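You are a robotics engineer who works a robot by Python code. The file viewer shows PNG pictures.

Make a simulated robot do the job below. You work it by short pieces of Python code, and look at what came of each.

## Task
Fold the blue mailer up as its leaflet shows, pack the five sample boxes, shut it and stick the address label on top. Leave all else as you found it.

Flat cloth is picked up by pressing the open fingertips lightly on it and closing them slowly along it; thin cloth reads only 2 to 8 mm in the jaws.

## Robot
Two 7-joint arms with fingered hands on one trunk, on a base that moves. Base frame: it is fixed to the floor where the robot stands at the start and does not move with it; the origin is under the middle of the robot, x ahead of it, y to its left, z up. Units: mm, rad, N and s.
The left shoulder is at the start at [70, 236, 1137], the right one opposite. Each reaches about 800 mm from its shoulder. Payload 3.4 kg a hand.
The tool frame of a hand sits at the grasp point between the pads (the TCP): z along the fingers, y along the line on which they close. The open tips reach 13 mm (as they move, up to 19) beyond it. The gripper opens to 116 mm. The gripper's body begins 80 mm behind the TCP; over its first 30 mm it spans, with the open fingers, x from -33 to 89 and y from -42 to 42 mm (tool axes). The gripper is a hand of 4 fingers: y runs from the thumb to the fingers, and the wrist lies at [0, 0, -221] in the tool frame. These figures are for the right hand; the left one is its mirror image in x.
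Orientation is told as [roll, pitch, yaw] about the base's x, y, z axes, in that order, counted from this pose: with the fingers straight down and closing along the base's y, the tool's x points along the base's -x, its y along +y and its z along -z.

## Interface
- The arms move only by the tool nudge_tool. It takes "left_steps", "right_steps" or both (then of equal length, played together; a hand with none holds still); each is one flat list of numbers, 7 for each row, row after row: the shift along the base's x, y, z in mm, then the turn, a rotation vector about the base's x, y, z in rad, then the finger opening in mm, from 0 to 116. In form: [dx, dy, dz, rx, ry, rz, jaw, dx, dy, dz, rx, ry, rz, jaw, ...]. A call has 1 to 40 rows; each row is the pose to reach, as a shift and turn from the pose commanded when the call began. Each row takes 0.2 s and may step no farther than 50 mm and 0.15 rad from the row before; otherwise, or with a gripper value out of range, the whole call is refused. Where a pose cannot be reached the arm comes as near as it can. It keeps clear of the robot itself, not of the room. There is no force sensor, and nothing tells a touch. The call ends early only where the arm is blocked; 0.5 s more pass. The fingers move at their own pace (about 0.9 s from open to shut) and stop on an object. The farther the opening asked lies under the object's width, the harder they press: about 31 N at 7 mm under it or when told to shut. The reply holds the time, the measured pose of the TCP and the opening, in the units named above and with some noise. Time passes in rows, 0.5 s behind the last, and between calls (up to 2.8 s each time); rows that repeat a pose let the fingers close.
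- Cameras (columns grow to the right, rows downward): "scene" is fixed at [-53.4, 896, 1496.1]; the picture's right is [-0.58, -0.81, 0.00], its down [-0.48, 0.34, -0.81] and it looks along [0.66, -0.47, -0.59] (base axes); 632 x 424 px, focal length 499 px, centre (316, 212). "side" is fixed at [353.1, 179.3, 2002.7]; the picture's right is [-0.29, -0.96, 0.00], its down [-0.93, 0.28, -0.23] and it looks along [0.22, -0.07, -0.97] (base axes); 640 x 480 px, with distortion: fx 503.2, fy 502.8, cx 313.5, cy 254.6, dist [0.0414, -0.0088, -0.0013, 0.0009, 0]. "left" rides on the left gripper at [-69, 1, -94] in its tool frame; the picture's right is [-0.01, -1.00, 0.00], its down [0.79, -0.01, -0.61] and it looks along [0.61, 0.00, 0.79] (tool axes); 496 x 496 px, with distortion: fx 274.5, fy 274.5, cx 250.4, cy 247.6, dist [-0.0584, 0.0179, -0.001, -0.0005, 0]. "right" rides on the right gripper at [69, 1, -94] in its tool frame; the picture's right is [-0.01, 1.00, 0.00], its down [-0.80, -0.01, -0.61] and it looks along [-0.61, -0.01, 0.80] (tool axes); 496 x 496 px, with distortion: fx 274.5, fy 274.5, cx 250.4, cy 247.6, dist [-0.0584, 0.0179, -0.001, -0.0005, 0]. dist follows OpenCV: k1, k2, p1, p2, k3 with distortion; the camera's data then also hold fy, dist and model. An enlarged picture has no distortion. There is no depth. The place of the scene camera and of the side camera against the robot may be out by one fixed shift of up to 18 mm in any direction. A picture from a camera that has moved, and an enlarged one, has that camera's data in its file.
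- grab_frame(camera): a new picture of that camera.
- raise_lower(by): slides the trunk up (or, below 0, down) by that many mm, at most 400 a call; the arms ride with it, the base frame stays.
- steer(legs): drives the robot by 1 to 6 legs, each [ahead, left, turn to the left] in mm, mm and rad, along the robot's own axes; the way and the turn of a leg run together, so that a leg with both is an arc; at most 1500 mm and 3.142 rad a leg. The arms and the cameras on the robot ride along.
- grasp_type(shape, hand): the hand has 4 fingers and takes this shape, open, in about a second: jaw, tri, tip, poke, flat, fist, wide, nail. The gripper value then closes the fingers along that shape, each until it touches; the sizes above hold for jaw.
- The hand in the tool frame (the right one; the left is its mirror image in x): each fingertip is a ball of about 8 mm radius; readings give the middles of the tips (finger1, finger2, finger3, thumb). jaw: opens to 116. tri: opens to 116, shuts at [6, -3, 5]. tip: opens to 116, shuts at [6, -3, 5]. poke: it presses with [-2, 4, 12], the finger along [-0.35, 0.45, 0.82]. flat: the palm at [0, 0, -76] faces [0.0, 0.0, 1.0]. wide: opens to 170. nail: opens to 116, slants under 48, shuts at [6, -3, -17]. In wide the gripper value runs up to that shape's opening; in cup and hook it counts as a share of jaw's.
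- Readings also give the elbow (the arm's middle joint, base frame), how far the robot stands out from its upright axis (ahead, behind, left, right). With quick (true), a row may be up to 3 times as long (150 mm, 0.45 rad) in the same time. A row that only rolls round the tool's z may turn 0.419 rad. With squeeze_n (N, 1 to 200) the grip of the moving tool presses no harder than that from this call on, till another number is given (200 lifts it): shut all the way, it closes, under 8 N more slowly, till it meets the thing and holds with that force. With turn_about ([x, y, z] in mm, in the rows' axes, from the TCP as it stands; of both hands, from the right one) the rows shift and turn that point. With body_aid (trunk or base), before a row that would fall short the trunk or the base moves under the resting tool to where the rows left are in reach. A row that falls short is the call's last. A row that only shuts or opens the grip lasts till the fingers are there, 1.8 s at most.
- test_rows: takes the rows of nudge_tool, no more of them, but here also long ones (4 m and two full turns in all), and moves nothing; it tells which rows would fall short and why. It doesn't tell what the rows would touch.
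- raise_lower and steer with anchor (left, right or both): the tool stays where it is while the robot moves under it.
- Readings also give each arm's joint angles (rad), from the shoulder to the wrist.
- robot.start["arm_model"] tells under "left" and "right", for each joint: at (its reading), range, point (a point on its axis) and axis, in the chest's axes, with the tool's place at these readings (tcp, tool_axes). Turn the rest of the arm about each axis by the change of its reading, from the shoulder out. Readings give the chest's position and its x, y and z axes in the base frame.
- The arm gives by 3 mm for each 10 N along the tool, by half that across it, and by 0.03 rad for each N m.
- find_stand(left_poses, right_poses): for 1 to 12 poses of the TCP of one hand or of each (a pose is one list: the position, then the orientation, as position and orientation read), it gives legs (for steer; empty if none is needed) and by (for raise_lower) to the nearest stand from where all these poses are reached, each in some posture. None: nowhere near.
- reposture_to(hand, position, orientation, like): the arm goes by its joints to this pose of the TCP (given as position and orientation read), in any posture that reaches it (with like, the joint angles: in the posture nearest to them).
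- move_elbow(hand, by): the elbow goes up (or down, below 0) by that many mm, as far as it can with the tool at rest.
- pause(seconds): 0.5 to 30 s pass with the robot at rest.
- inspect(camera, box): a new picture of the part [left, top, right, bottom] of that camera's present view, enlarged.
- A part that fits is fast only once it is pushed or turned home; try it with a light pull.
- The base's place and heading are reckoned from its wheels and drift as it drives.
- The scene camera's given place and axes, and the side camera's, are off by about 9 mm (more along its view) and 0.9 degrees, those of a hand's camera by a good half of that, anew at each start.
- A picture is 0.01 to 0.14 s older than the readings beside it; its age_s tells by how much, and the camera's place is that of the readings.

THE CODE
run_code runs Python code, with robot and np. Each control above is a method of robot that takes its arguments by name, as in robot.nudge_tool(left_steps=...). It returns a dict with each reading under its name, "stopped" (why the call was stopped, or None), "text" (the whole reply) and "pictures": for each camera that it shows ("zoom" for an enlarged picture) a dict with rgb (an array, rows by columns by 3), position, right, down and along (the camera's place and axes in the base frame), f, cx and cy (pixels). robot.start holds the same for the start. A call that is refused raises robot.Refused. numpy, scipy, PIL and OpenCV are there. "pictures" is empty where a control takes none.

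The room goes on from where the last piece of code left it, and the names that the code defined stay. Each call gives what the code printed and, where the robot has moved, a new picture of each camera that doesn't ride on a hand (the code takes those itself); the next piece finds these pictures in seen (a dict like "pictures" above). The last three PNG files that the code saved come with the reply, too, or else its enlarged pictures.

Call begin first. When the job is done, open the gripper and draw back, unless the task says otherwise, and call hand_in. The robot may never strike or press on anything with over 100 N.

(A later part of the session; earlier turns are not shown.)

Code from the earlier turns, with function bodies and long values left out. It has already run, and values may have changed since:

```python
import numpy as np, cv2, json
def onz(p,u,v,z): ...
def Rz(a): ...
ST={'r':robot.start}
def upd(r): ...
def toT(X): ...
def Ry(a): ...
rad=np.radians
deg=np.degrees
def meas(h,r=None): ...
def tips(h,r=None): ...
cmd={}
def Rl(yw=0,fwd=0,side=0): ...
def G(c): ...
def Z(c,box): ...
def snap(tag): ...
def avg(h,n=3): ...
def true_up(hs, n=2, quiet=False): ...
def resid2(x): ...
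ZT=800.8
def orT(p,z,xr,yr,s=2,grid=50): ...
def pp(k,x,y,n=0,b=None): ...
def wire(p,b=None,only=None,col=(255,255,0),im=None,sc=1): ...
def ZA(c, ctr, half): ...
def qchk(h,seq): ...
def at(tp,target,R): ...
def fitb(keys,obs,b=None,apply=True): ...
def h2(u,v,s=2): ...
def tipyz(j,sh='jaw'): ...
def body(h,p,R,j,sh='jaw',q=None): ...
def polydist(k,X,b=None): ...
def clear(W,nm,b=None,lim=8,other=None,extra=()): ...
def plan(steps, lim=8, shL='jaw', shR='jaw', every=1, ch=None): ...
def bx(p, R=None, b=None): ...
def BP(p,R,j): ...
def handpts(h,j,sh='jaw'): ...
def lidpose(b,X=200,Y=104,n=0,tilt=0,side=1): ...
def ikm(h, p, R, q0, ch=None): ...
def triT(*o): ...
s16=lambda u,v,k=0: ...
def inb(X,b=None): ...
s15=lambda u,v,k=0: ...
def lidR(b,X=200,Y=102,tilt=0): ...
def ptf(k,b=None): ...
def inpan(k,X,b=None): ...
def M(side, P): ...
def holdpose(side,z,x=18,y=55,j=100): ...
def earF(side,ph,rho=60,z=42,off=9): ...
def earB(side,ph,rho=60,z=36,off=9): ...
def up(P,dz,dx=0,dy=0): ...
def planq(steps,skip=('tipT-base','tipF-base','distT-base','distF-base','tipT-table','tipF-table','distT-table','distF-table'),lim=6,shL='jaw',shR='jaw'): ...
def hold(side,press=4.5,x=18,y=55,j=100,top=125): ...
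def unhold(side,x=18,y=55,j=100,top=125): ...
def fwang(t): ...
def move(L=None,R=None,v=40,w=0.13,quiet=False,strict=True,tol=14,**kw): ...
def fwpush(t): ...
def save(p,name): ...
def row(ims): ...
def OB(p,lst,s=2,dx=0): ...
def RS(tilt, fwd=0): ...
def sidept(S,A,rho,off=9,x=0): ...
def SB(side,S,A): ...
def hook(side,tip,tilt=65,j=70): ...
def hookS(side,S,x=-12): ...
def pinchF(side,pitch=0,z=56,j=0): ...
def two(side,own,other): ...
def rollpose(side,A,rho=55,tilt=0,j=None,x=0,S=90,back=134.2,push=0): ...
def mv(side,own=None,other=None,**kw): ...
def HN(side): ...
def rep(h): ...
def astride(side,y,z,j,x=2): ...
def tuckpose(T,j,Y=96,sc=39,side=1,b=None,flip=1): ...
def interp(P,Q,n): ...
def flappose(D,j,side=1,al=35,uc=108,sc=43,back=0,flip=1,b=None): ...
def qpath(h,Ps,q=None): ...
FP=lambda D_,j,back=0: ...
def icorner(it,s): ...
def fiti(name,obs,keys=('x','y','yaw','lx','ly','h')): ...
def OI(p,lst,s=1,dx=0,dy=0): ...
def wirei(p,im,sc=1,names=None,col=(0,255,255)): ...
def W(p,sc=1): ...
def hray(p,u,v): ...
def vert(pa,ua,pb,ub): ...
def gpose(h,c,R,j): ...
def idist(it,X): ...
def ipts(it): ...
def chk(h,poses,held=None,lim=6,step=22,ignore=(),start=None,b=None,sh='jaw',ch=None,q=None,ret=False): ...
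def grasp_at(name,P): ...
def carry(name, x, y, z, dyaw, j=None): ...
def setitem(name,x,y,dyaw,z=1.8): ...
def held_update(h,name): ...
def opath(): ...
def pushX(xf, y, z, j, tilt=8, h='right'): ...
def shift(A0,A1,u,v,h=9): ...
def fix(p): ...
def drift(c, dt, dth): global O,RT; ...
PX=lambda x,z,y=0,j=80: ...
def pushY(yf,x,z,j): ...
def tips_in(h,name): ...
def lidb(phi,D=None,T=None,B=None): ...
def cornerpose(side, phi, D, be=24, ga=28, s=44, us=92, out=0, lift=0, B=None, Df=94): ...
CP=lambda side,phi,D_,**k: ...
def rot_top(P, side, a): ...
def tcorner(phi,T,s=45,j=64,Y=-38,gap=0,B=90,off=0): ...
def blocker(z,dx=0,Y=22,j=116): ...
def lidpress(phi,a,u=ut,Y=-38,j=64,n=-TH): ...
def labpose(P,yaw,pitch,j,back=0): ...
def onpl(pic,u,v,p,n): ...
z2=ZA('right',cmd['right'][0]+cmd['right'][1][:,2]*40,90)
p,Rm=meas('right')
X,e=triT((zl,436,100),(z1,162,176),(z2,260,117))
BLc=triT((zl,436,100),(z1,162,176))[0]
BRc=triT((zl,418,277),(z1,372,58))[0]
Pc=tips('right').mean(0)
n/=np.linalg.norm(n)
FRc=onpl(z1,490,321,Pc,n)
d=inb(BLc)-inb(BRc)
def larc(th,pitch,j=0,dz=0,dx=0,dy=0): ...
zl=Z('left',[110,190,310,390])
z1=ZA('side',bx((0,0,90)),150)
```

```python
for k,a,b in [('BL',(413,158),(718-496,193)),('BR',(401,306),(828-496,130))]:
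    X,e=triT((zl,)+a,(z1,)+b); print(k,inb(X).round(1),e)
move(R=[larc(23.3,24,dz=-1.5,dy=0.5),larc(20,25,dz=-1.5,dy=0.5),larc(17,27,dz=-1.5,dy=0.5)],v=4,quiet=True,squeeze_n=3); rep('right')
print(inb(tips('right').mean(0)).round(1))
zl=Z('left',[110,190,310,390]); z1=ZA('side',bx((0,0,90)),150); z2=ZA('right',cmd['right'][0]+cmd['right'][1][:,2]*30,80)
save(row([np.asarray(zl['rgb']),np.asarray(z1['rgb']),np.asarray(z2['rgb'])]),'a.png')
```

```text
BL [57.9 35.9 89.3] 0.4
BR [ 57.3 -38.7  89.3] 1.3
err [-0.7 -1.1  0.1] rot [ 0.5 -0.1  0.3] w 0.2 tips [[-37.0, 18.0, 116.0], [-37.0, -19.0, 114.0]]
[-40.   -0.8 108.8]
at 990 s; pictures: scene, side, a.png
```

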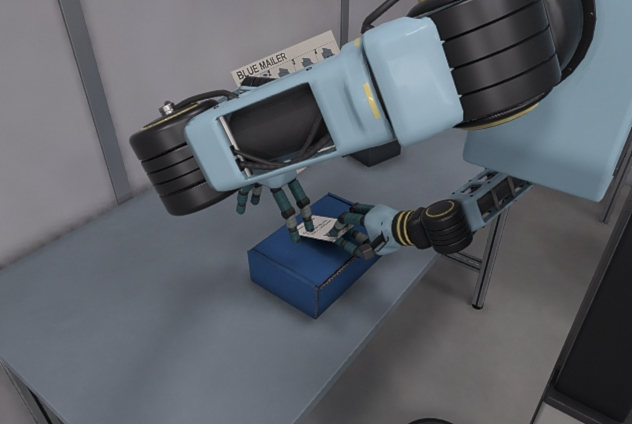

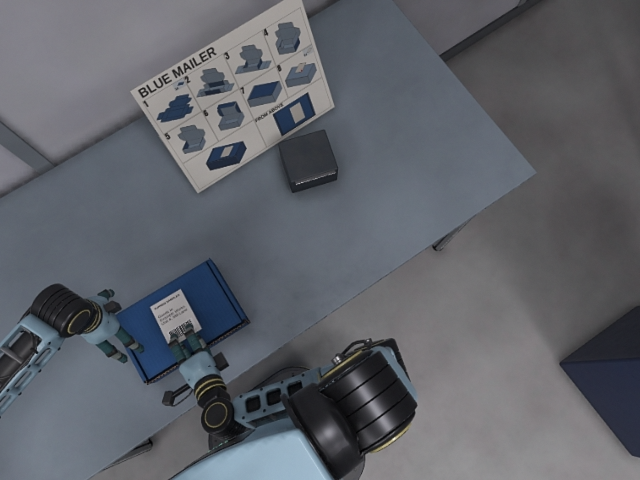

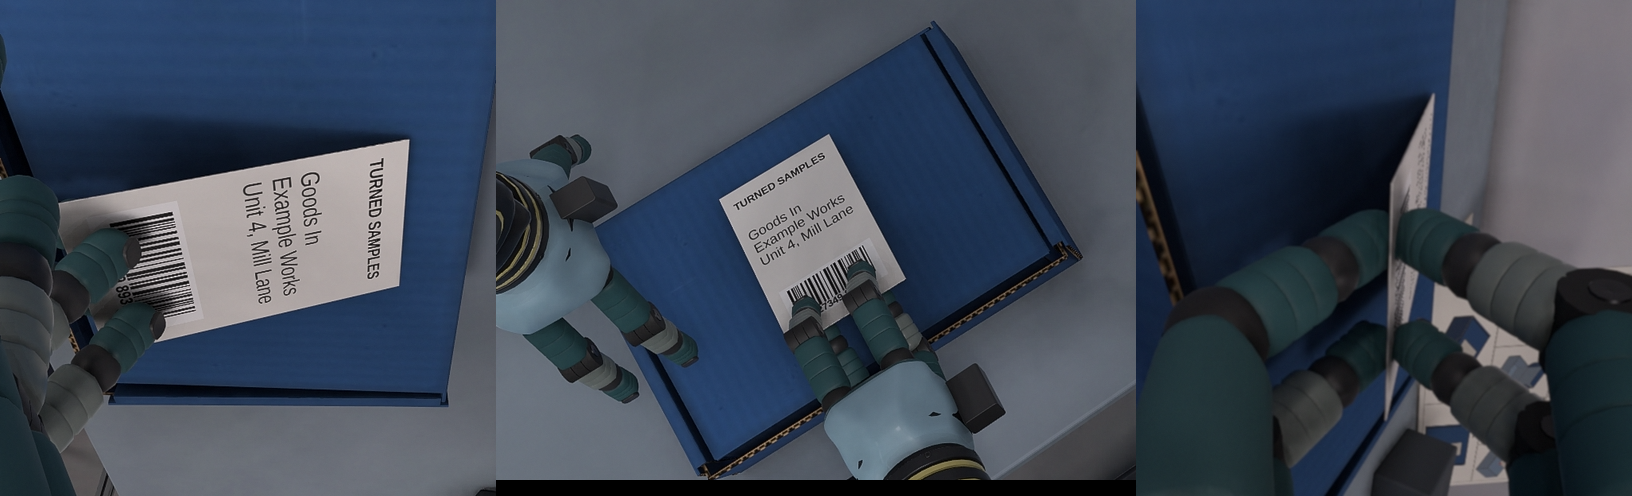

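```python
for k,a,b in [('BL',(409,139),(720-496,199)),('BR',(399,285),(829-496,135))]:
    X,e=triT((zl,)+a,(z1,)+b); print(k,inb(X).round(1),e)
path=[larc(14,31,dz=-1,dy=1,dx=0.5),larc(11.3,34,dz=-1,dy=1,dx=0.5)]
chk('right',path,lim=10)
move(R=path,v=3,w=0.04,quiet=True); rep('right')
print(inb(tips('right')).round(1))
zl=Z('left',[110,190,310,390]); z1=ZA('side',bx((0,0,90)),150); z2=ZA('right',cmd['right'][0]+cmd['right'][1][:,2]*10,80)
save(row([np.asarray(zl['rgb']),np.asarray(z1['rgb']),np.asarray(z2['rgb'])]),'a.png')
```

```text
BL [56.5 38.  81.9] 0.8
BR [ 56.8 -36.6  80.5] 1.3
0 e0 m0.69 q7 -1.6 {'distT-F': 9}
1 e0 m0.63 q7 -1.6 {'distT-F': 7, 'tipT-L': 10, 'distT-L': 9, 'distT-T': 9}
err [-0.9 -0.4  0.9] rot [ 0.3 -0.2  0. ] w 0.2 tips [[-38.0, 19.0, 107.0], [-38.0, -18.0, 105.0]]
[[-38.4  19.3 106.5]
 [-38.5 -18.3 105.2]
 [-45.9 -19.   93.3]
 [-45.8  18.6  95. ]]
at 991 s; pictures: scene, side, a.png
```

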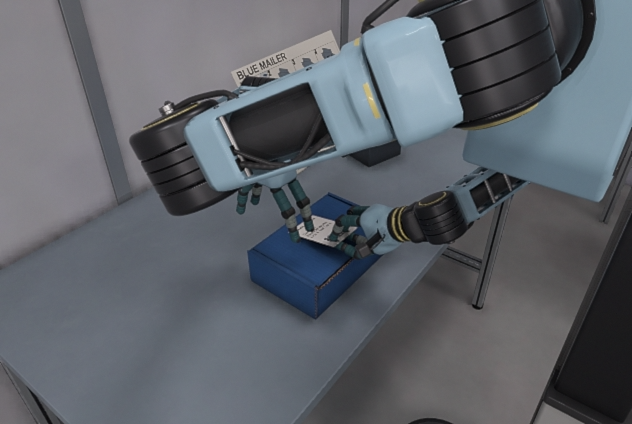

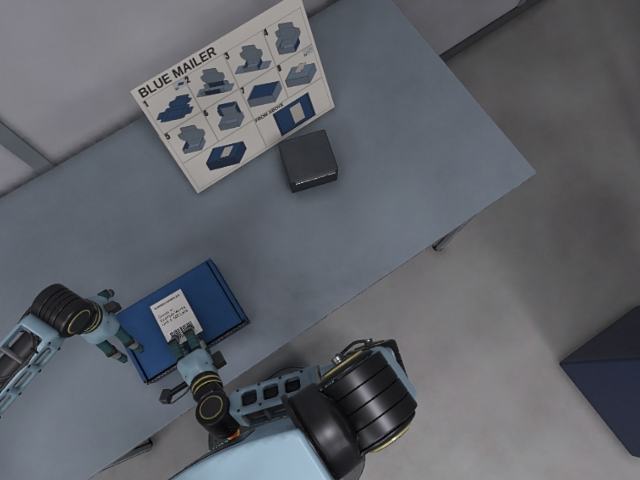

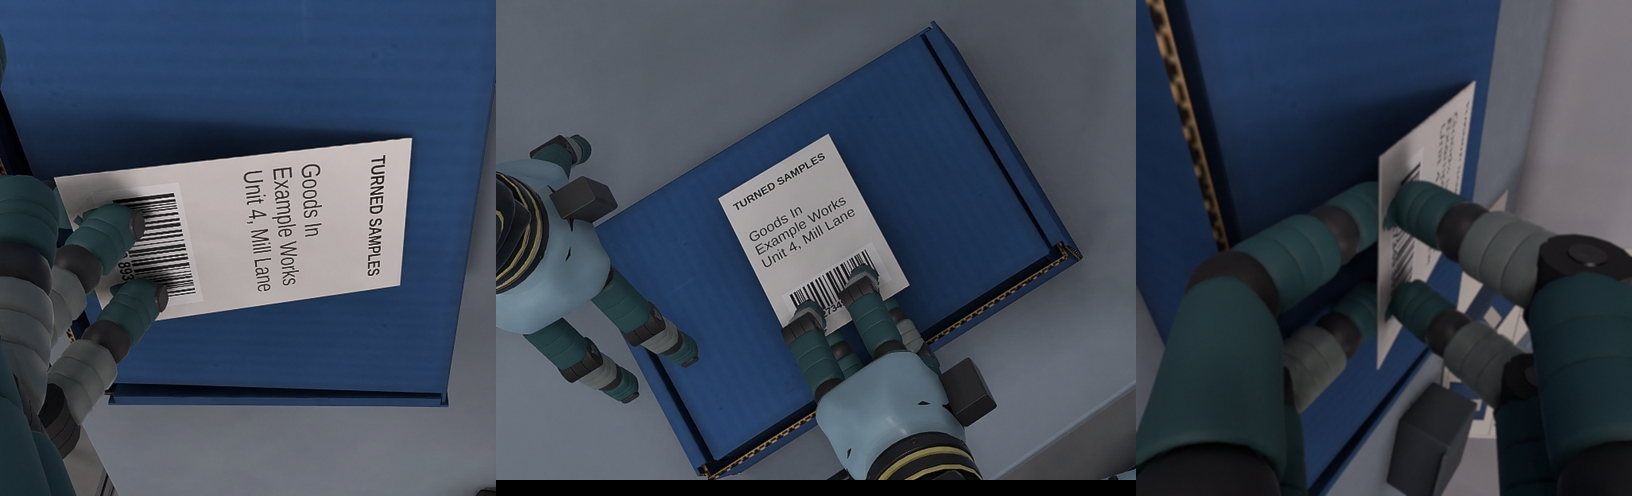

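```python
move(R=[larc(11.3,34,6,dz=0,dy=1,dx=0.5)]*3,quiet=True); rep('right')
print(inb(tips('right')).round(1))
zl=Z('left',[110,190,310,390]); a=np.asarray(zl['rgb'])
move(R=[larc(11.3,34,6,dz=0,dy=1,dx=-5.5)],v=3,quiet=True); rep('right')
print(inb(tips('right')).round(1))
zl=Z('left',[110,190,310,390]); z2=ZA('right',cmd['right'][0]+cmd['right'][1][:,2]*10,80)
save(row([a,np.asarray(zl['rgb']),np.asarray(z2['rgb'])]),'a.png')
```

```text
err [-1.  -0.7  0.4] rot [ 0.2 -0.1  0.1] w 2.6 tips [[-36.0, 19.0, 110.0], [-35.0, -19.0, 109.0]]
[[-36.1  18.9 109.7]
 [-35.2 -18.9 109.5]
 [-47.7 -19.   91.6]
 [-48.5  18.4  93.1]]
err [ 0.   0.2 -0.1] rot [ 0.1 -0.1  0.1] w 5.9 tips [[-41.0, 20.0, 109.0], [-41.0, -17.0, 110.0]]
[[-41.1  19.9 109.1]
 [-40.8 -17.4 110.2]
 [-52.7 -18.1  91.1]
 [-54.4  18.5  91.3]]
at 993 s; pictures: scene, side, a.png
```

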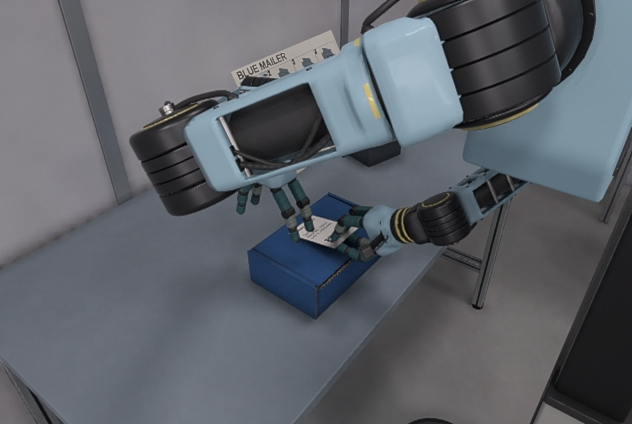

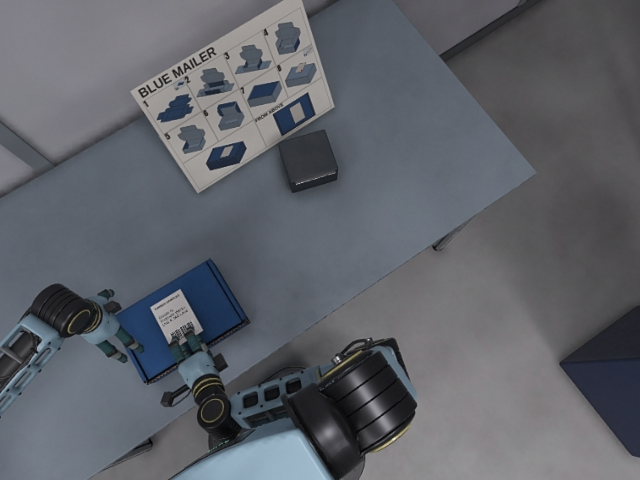

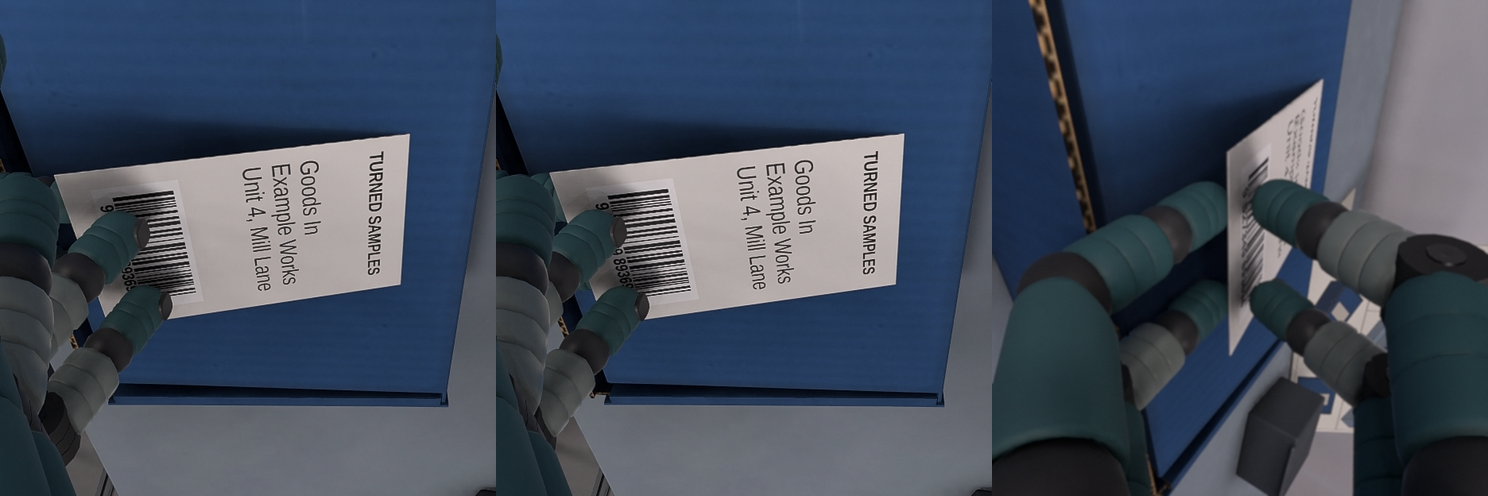

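```python
move(R=[larc(11.3,34,6,dz=0,dy=1,dx=-20)],v=1.5,quiet=True); rep('right')
print(inb(tips('right')).round(1))
zl=Z('left',[110,190,310,390]); z1=ZA('side',bx((0,0,80)),150); z2=ZA('right',cmd['right'][0]+cmd['right'][1][:,2]*30,80)
save(row([np.asarray(zl['rgb']),np.asarray(z1['rgb']),np.asarray(z2['rgb'])]),'a.png')
```

```text
err [-0.   0.9 -0.8] rot [ 0.2 -0.1  0.1] w 5.9 tips [[-56.0, 21.0, 108.0], [-55.0, -17.0, 110.0]]
[[-55.6  20.5 108.5]
 [-55.4 -16.8 109.5]
 [-67.2 -17.4  90.4]
 [-69.   19.2  90.6]]
at 995 s; pictures: scene, side, a.png
```

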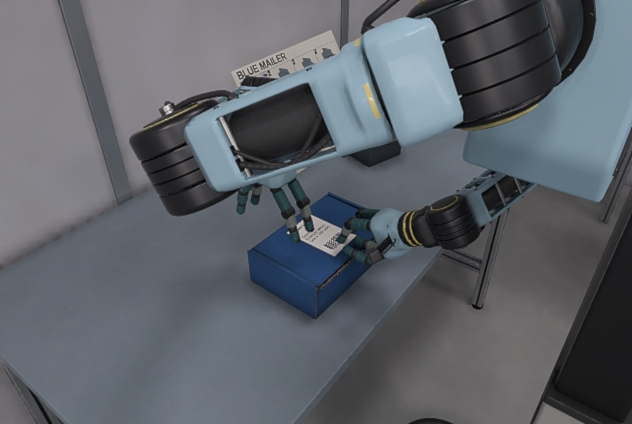

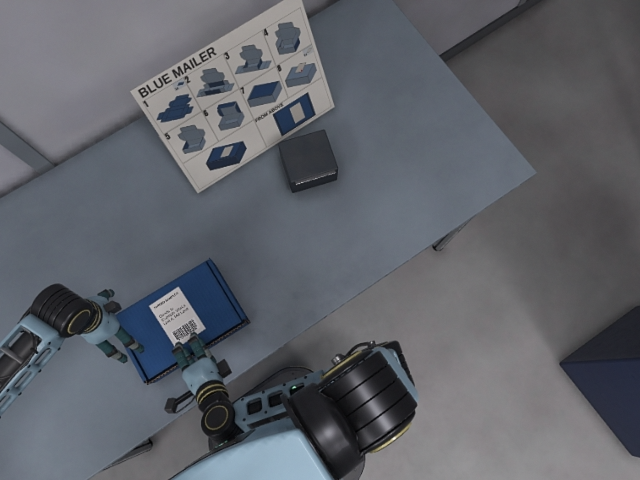

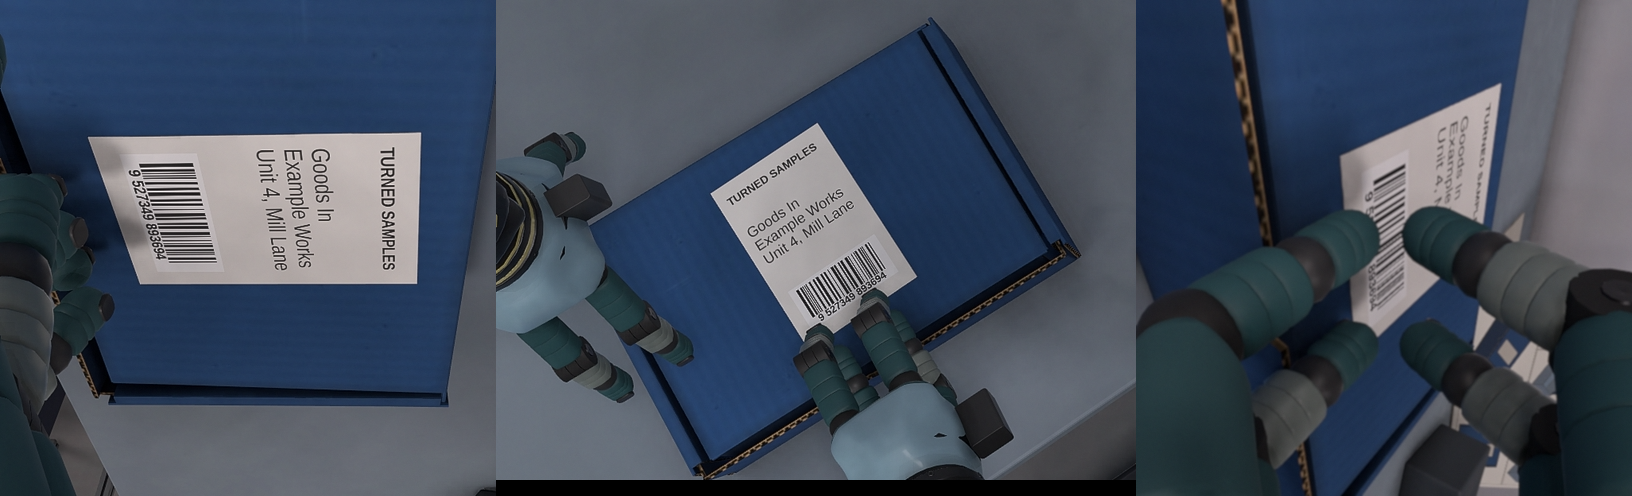

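```python
path=[larc(11.3,34,6,dz=12,dy=1,dx=-26),larc(11.3,30,6,dz=60,dy=-20,dx=-60),labpose(bx((-100,-190,190)),-2,28,6)]
chk('right',path,lim=10)
move(R=path,v=25,quiet=True)
zl=Z('left',[110,190,310,390]); z1=ZA('side',bx((0,0,80)),140)
save(row([np.asarray(zl['rgb']),np.asarray(z1['rgb'])]),'a.png')
def quad(pic,thr=130):
    g=np.asarray(pic['rgb']).astype(int); m=((g[...,0]>thr)&(g[...,0]>=g[...,2]-5)).astype(np.uint8)
    m=cv2.morphologyEx(m,cv2.MORPH_OPEN,np.ones((3,3),np.uint8))
    c=max(cv2.findContours(m,cv2.RETR_EXTERNAL,cv2.CHAIN_APPROX_NONE)[0],key=cv2.contourArea)
    return cv2.approxPolyDP(cv2.convexHull(c),8,True)[:,0]
for pic in (zl,z1):
    q=quad(pic); print(q.tolist()); print([inb(toT(onz(pic,u,v,ZT+79.5))).round(1).tolist() for u,v in q])
```

```text
0 e0 m0.66 q7 -1.6 {}
1 e0 m0.52 q7 -1.6 {}
2 e0 m0.18 q7 -1.3 {}
[[416, 280], [142, 282], [89, 136], [419, 131]]
[[64.9, -36.0, 79.5], [-45.5, -39.3, 79.5], [-49.6, 34.8, 79.5], [60.7, 38.5, 79.5]]
[[322, 115], [426, 277], [312, 353], [209, 187]]
[[62.0, -34.4, 79.5], [-49.2, -39.6, 79.5], [-52.1, 34.0, 79.5], [59.8, 39.0, 79.5]]
at 999 s; pictures: scene, side, a.png
```

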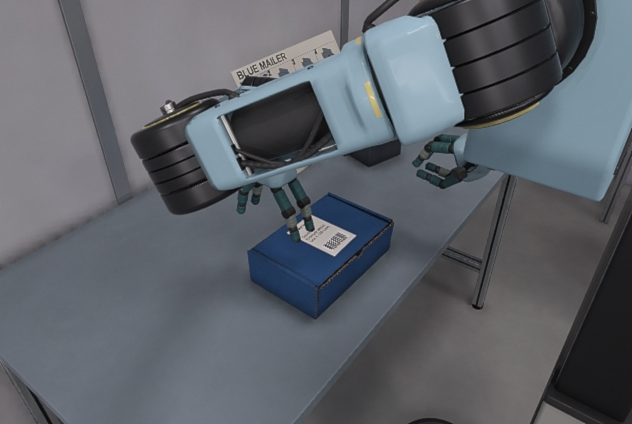

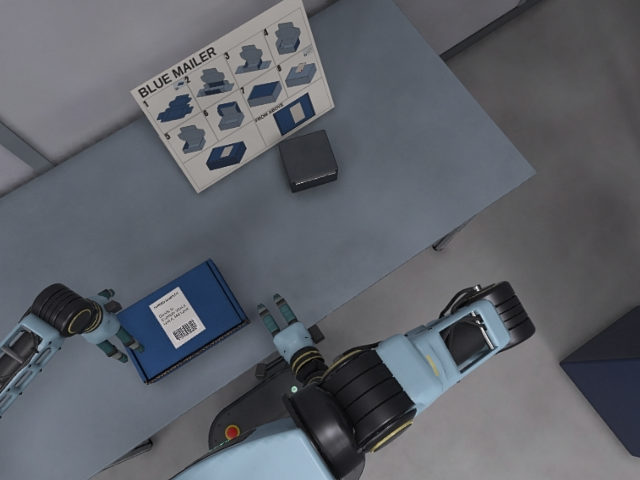

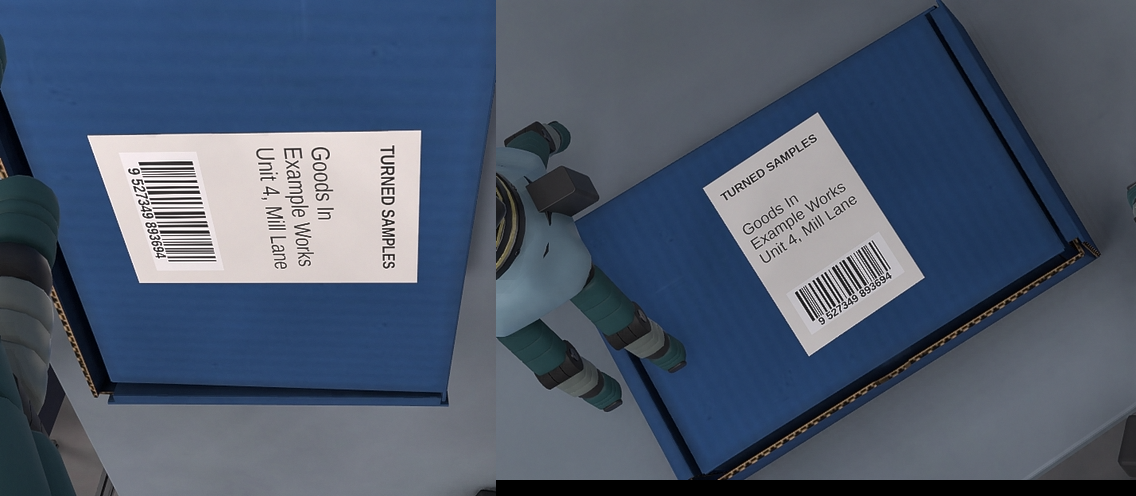

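```python
RP=Rz(rad(-2))@Ry(rad(-1.5))@Rl(90)
def lp(x,y,z,j): return gpose('left',bx((x,y,z)),RP,j)
path=[lp(25,50,160,60),lp(6,0,130,50),lp(6,0,96,50)]
chk('left',path,lim=10)
move(L=path,v=25,quiet=True,squeeze_n=200); true_up('left',1,True); rep('left')
print(inb(tips('left')).round(1))
pl=G('left'); z2=ZA('right',bx((0,0,85)),80)
save(row([np.asarray(pl['rgb']),np.asarray(z2['rgb'])]),'a.png')
```

```text
0 e0 m0.60 q7 -1.9 {}
1 e0 m0.59 q7 -1.9 {}
2 e0 m0.56 q7 -1.9 {'tipF-L': 10}
err [ 0.2  1.6 -1.2] rot [-0.1  0.   0.2] w 49.9 tips [[-27.0, 21.0, 93.0], [-27.0, -18.0, 95.0]]
[[-26.8  20.8  93.3]
 [-26.6 -18.1  95. ]
 [ 39.  -16.4  95.5]
 [ 39.1  20.9  95.8]]
at 1002 s; pictures: scene, side, a.png
```

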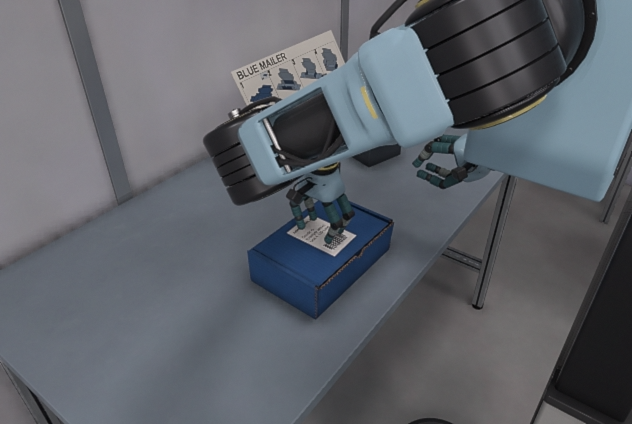

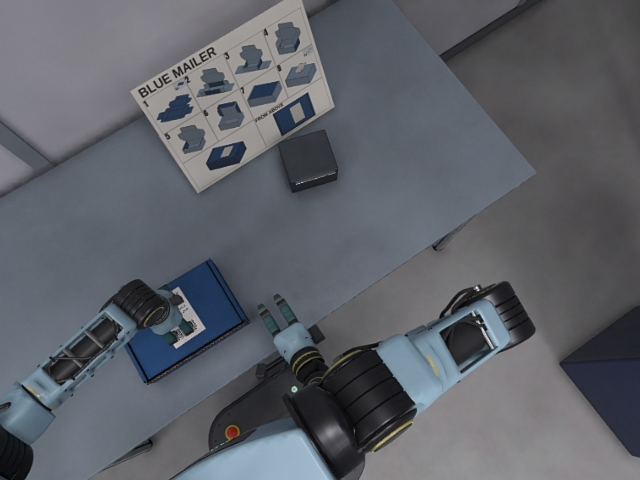

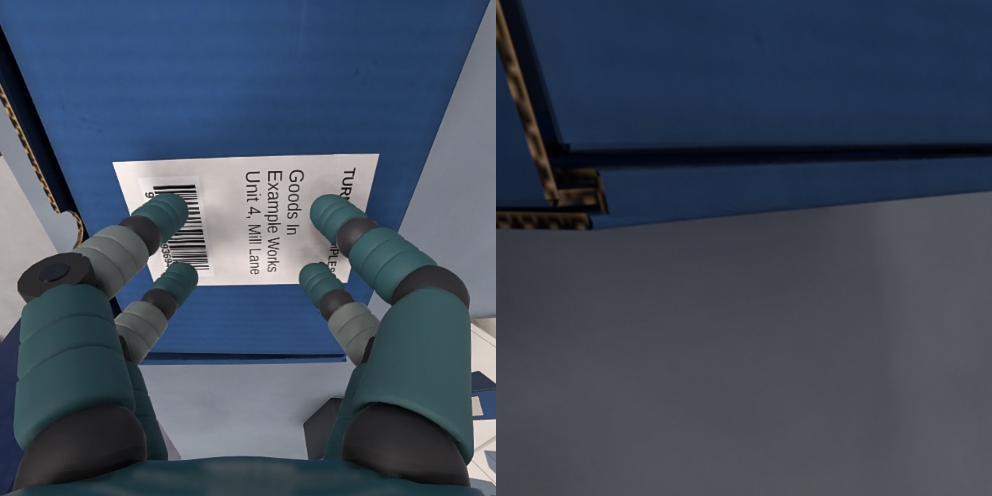

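```python
def pstep(x,y,z,j):
    move(L=[lp(x,y,z,j)],v=2,quiet=True)
    p,R=meas('left'); t=inb(tips('left'))
    print('z',z,'err',(p-cmd['left'][0]).round(1),'tipz',t[:,2].round(1),'w',ST['r']['left_width'])
    return (p-cmd['left'][0])[2]
e0=pstep(6,-1,91,50)
ims=[np.asarray(G('left')['rgb'])]
for z in (88,86,84,82):
    e=pstep(6,-1,z,50)
    if e-e0>2.8: break
ims.append(np.asarray(G('left')['rgb']))
save(row(ims),'a.png')
z3=ZA('scene',bx((0,0,60)),140); save(np.asarray(z3['rgb']),'b.png')
```

```text
z 91 err [1.3 0.9 0.6] tipz [90.1 91.8 92.3 92.6] w 49.9
z 88 err [0.7 0.4 1. ] tipz [87.5 89.2 89.7 90. ] w 49.9
z 86 err [-0.8  1.   1.6] tipz [86.1 87.8 88.3 88.6] w 50.0
z 84 err [-0.8  1.1  3.4] tipz [85.9 87.6 88.1 88.4] w 49.8
z 82 err [0.5 0.9 4.7] tipz [85.7 86.7 88.2 88. ] w 49.8
at 1006 s; pictures: scene, side, a.png, b.png
```

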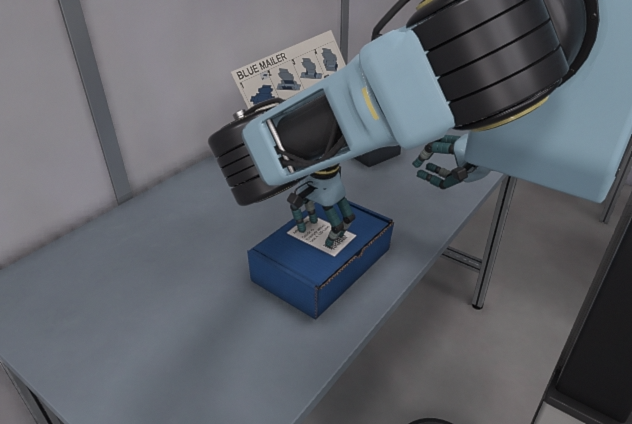

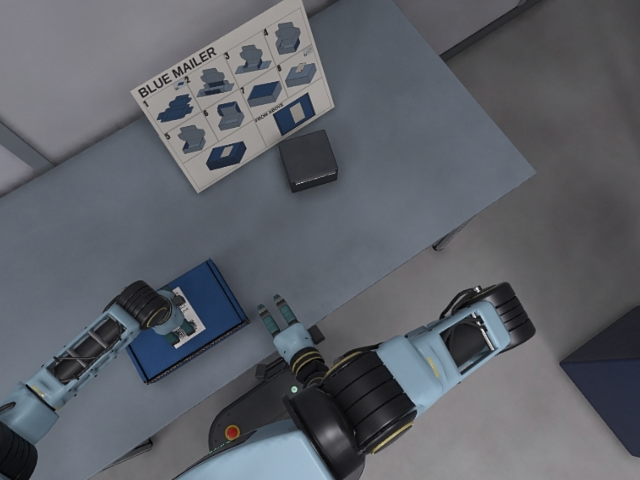

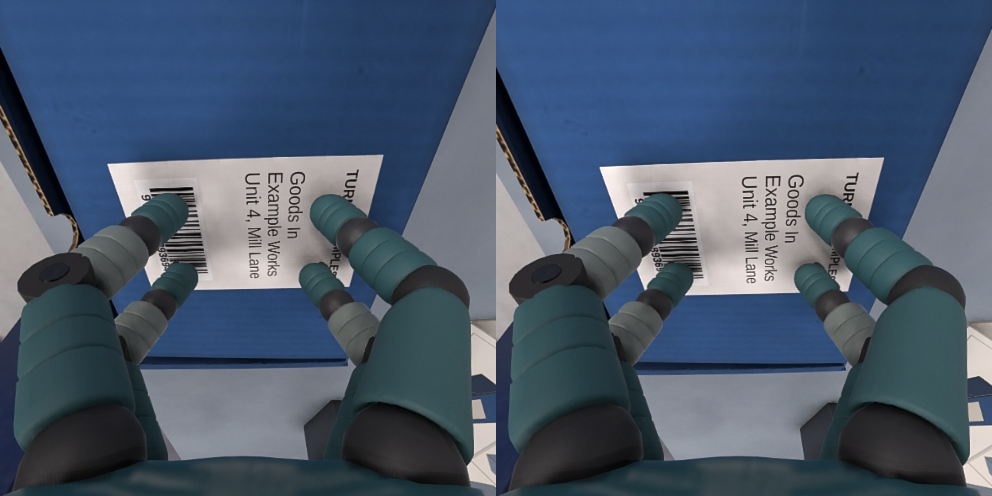

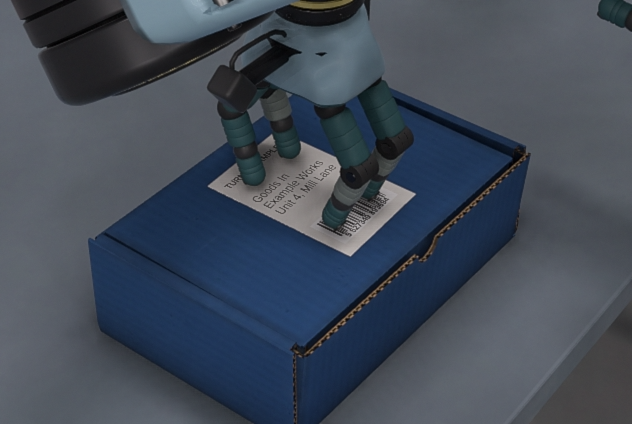

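```python
upd(robot.pause(seconds=1.5))
def press(x,y,j,zt=82.5):
    move(L=[lp(x,y,100,j)]*3,v=10,quiet=True)
    move(L=[lp(x,y,90,j)],v=4,quiet=True)
    e0=(meas('left')[0]-cmd['left'][0])[2]
    move(L=[lp(x,y,zt,j)]+[lp(x,y,zt,j)]*6,v=2,quiet=True)
    p,R=meas('left'); t=inb(tips('left'))
    print((x,y,j),'e0 %.1f'%e0,'err',(p-cmd['left'][0]).round(1),'tips',t.round(0).tolist())
    move(L=[lp(x,y,100,j)],v=5,quiet=True)
move(L=[lp(6,-1,100,50)],v=5,quiet=True)
press(6,-1,10)
pl=G('left'); a=np.asarray(pl['rgb'])
save(a,'a.png')
```

```text
(6, -1, 10) e0 1.1 err [-0.2  1.   5.9] tips [[-8.0, 19.0, 88.0], [-7.0, -19.0, 88.0], [18.0, -20.0, 89.0], [19.0, 18.0, 88.0]]
at 1015 s; pictures: scene, side, a.png
```

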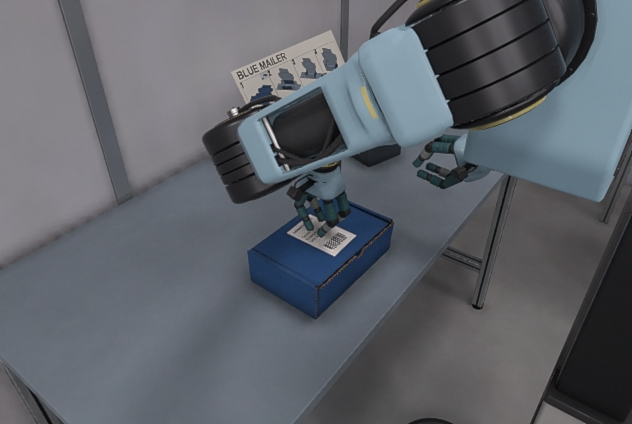

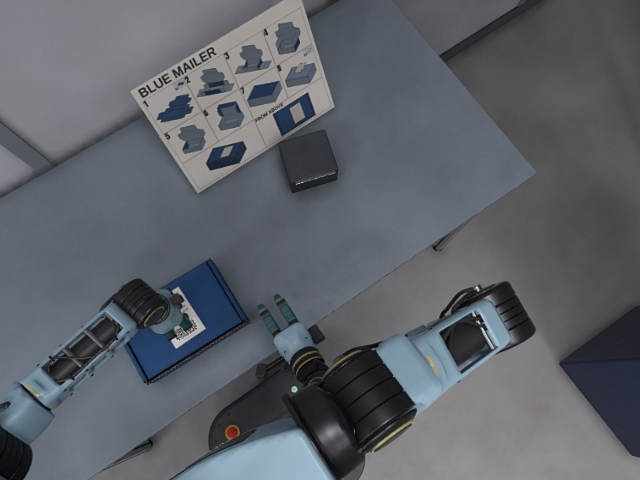

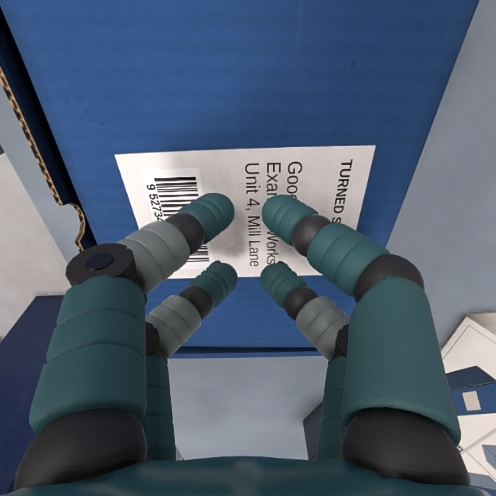

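```python
press(-28,8,10,82.5)
press(-27,-13,10,82.5)
press(41,-10,10,84.5)
press(40,10,10,84.5)
move(L=[lp(20,40,150,10),lp(10,90,170,100)],v=25,quiet=True)
pl=G('left'); z1=ZA('side',bx((0,0,80)),150)
save(row([np.asarray(pl['rgb']),np.asarray(z1['rgb'])]),'a.png')
z3=ZA('scene',bx((0,0,50)),130); save(np.asarray(z3['rgb']),'b.png')
q=quad(z1); print([inb(toT(onz(z1,u,v,ZT+79.5))).round(1).tolist() for u,v in q])
```

```text
(-28, 8, 10) e0 -0.5 err [0.8 1.6 4.2] tips [[-40.0, 29.0, 86.0], [-41.0, -10.0, 87.0], [-14.0, -9.0, 88.0], [-14.0, 27.0, 88.0]]
(-27, -13, 10) e0 0.8 err [ 0.5 -0.9  2.2] tips [[-39.0, 6.0, 85.0], [-38.0, -33.0, 85.0], [-15.0, -33.0, 85.0], [-16.0, 3.0, 86.0]]
(41, -10, 10) e0 2.5 err [0.5 0.6 2.9] tips [[28.0, 9.0, 87.0], [28.0, -29.0, 88.0], [55.0, -29.0, 88.0], [54.0, 8.0, 88.0]]
(40, 10, 10) e0 0.1 err [0.4 2.  4.7] tips [[27.0, 31.0, 88.0], [27.0, -7.0, 89.0], [53.0, -7.0, 89.0], [52.0, 31.0, 90.0]]
[[62.4, -34.2, 79.5], [-49.4, -39.1, 79.5], [-51.9, 34.2, 79.5], [59.6, 39.4, 79.5]]
at 1041 s; pictures: scene, side, a.png, b.png
```

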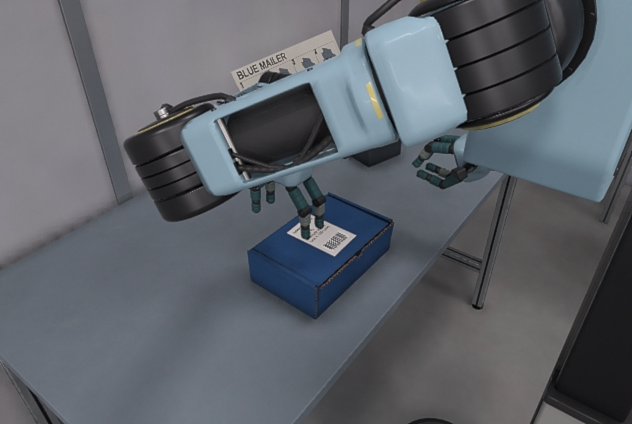

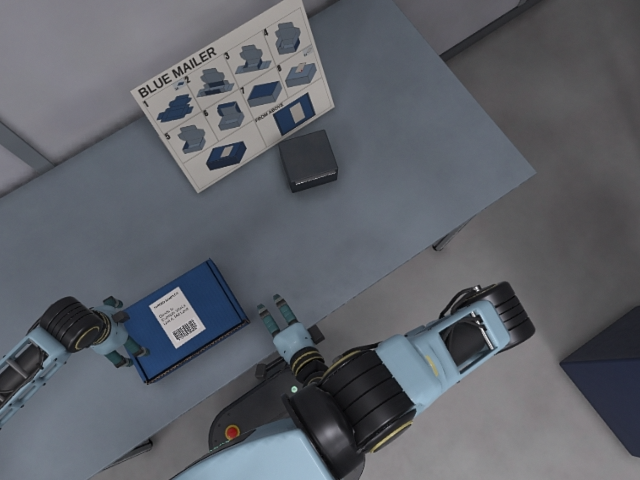

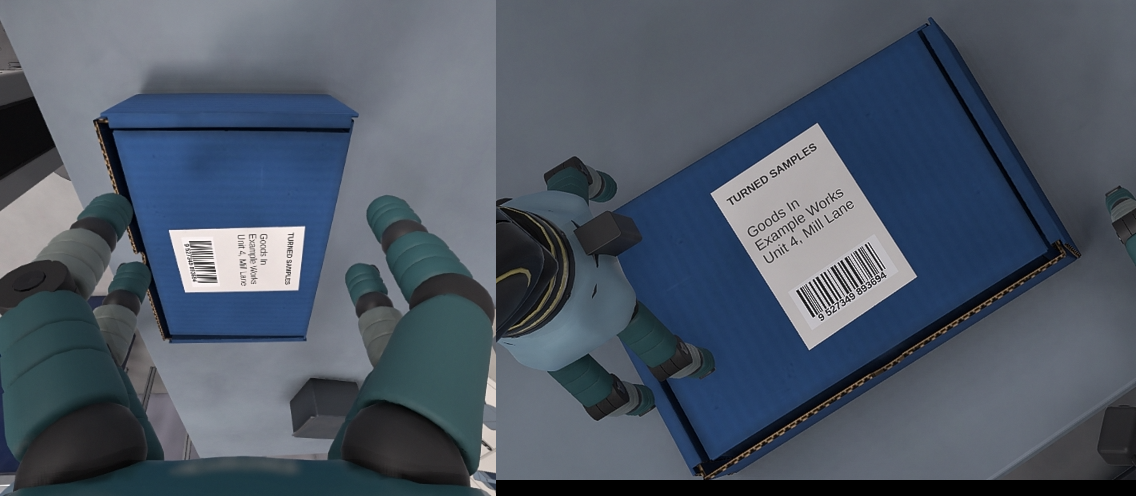

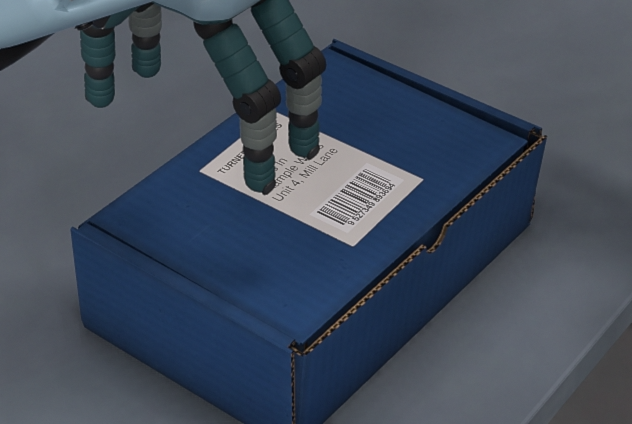

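```python
move(L=[lp(20,40,150,10),lp(41,-10,110,10)],v=25,quiet=True)
press(41,-10,10,82)
# light rub test
move(L=[lp(10,0,100,10)],v=10,quiet=True); true_up('left',1,True)
e0=pstep(10,0,91,10)
for z in (89,88,87,86,85):
    e=pstep(10,0,z,10)
    if inb(tips('left'))[:,2].mean()<88.4 and e-e0>0.9: break
a=Z('left',[90,120,410,330]); ZA0=ZA('scene',bx((0,0,60)),130)
move(L=[lp(2,0,z-0.2,10)],v=1.5,quiet=True); rep('left')
b=Z('left',[90,120,410,330]); ZA1=ZA('scene',bx((0,0,60)),130)
move(L=[lp(2,0,100,10)],v=5,quiet=True)
save(row([np.asarray(a['rgb']),np.asarray(b['rgb'])]),'a.png'); save(row([np.asarray(ZA0['rgb']),np.asarray(ZA1['rgb'])]),'b.png')
```

```text
(41, -10, 10) e0 2.1 err [ 1.5 -0.5  5.9] tips [[29.0, 8.0, 88.0], [29.0, -30.0, 87.0], [55.0, -30.0, 88.0], [54.0, 9.0, 87.0]]
z 91 err [-0.3 -1.8 -1.1] tipz [89.6 89.  90.1 90.2] w 8.5
z 89 err [-0.9 -3.1 -0.4] tipz [88.3 87.7 88.8 88.9] w 8.5
z 88 err [-1.4 -3.4  0.4] tipz [88.1 89.4 88.6 88.7] w 9.1
z 87 err [-1.  -3.5  1.1] tipz [87.8 89.1 88.3 88.4] w 9.6
err [-0.8 -1.2  0.7] rot [-0.2 -0.2  0. ] w 10.2 tips [[-11.0, 18.0, 87.0], [-12.0, -20.0, 88.0]]
at 1056 s; pictures: scene, side, a.png, b.png
```

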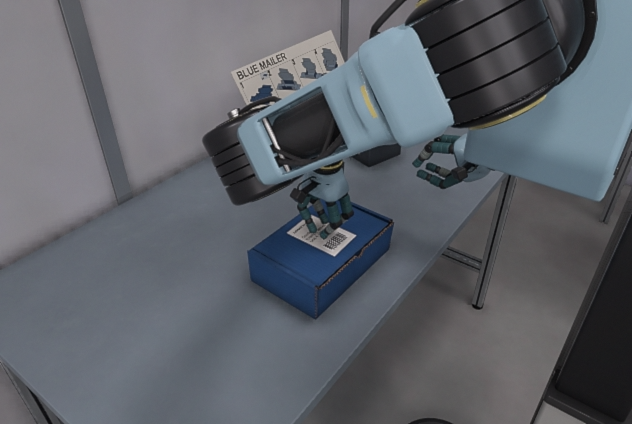

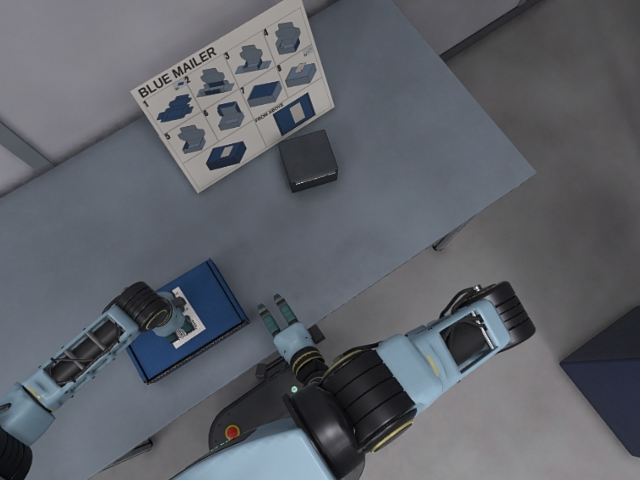

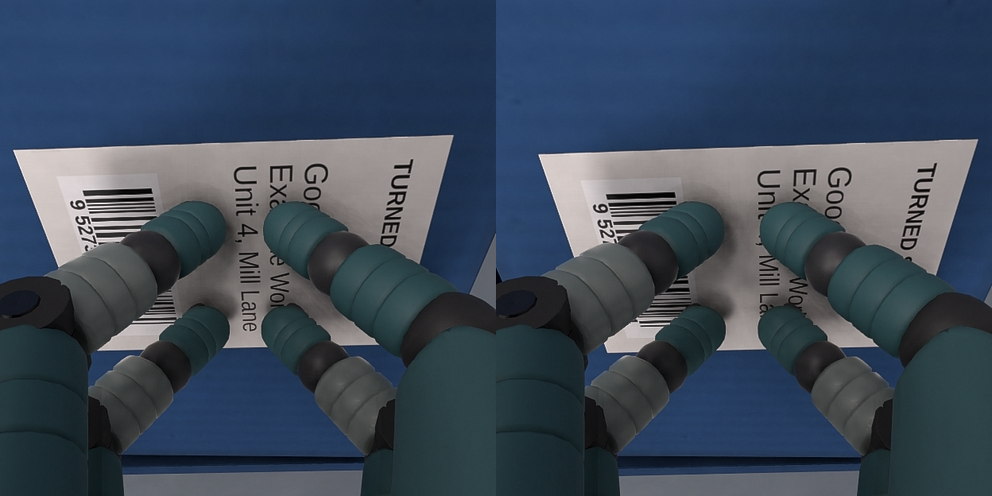

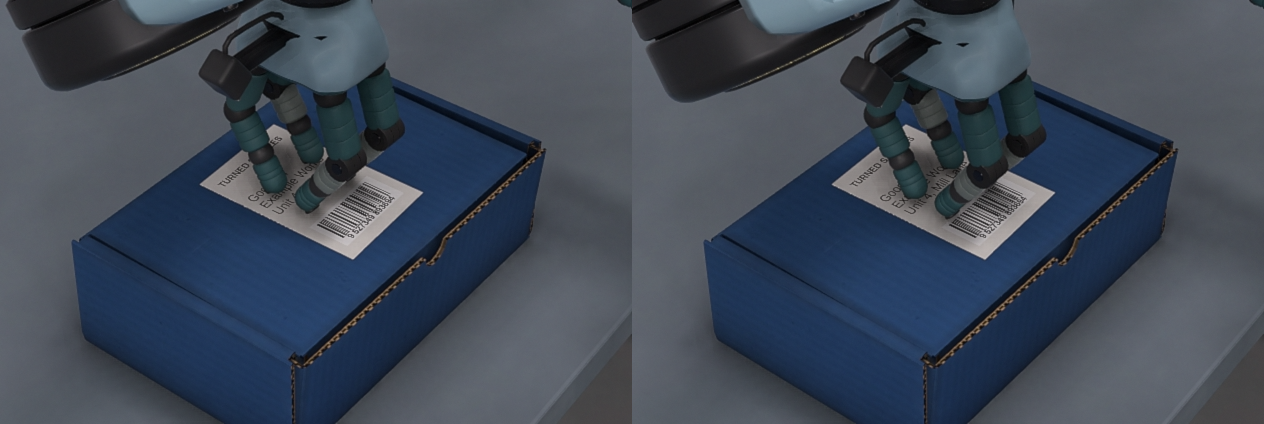

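```python
pathL=[lp(2,30,160,10),gpose('left',bx((20,200,240)),Rz(rad(-2))@Rl(70),116),gpose('left',bx((10,400,260)),Rl(30),116)]
chk('left',pathL,lim=20)
pathR=[labpose(bx((-60,-270,240)),-2,28,116)]
chk('right',pathR,lim=20)
move(L=pathL,v=35,quiet=True)
move(R=pathR,v=30,quiet=True,squeeze_n=200)
upd(robot.pause(seconds=5))
ps=G('scene'); pd=G('side'); S0=robot.start['pictures']
save(np.vstack([row([np.asarray(S0['scene']['rgb']),np.asarray(S0['side']['rgb'])]),row([np.asarray(ps['rgb']),np.asarray(pd['rgb'])])]),'a.png')
z3=ZA('scene',bx((0,0,45)),125); z1=ZA('side',bx((0,0,70)),150)
save(row([np.asarray(z3['rgb']),np.asarray(z1['rgb'])]),'b.png')
save(row([wire(z3),wire(z1)]),'c.png')
```

```text
0 e0 m0.60 q7 -1.8 {}
1 e0 m0.59 q7 -1.8 {}
2 e0 m0.56 q7 -1.6 {}
0 e0 m0.02 q7 -1.1 {}
at 1066 s; pictures: scene, side, a.png, b.png, c.png
```

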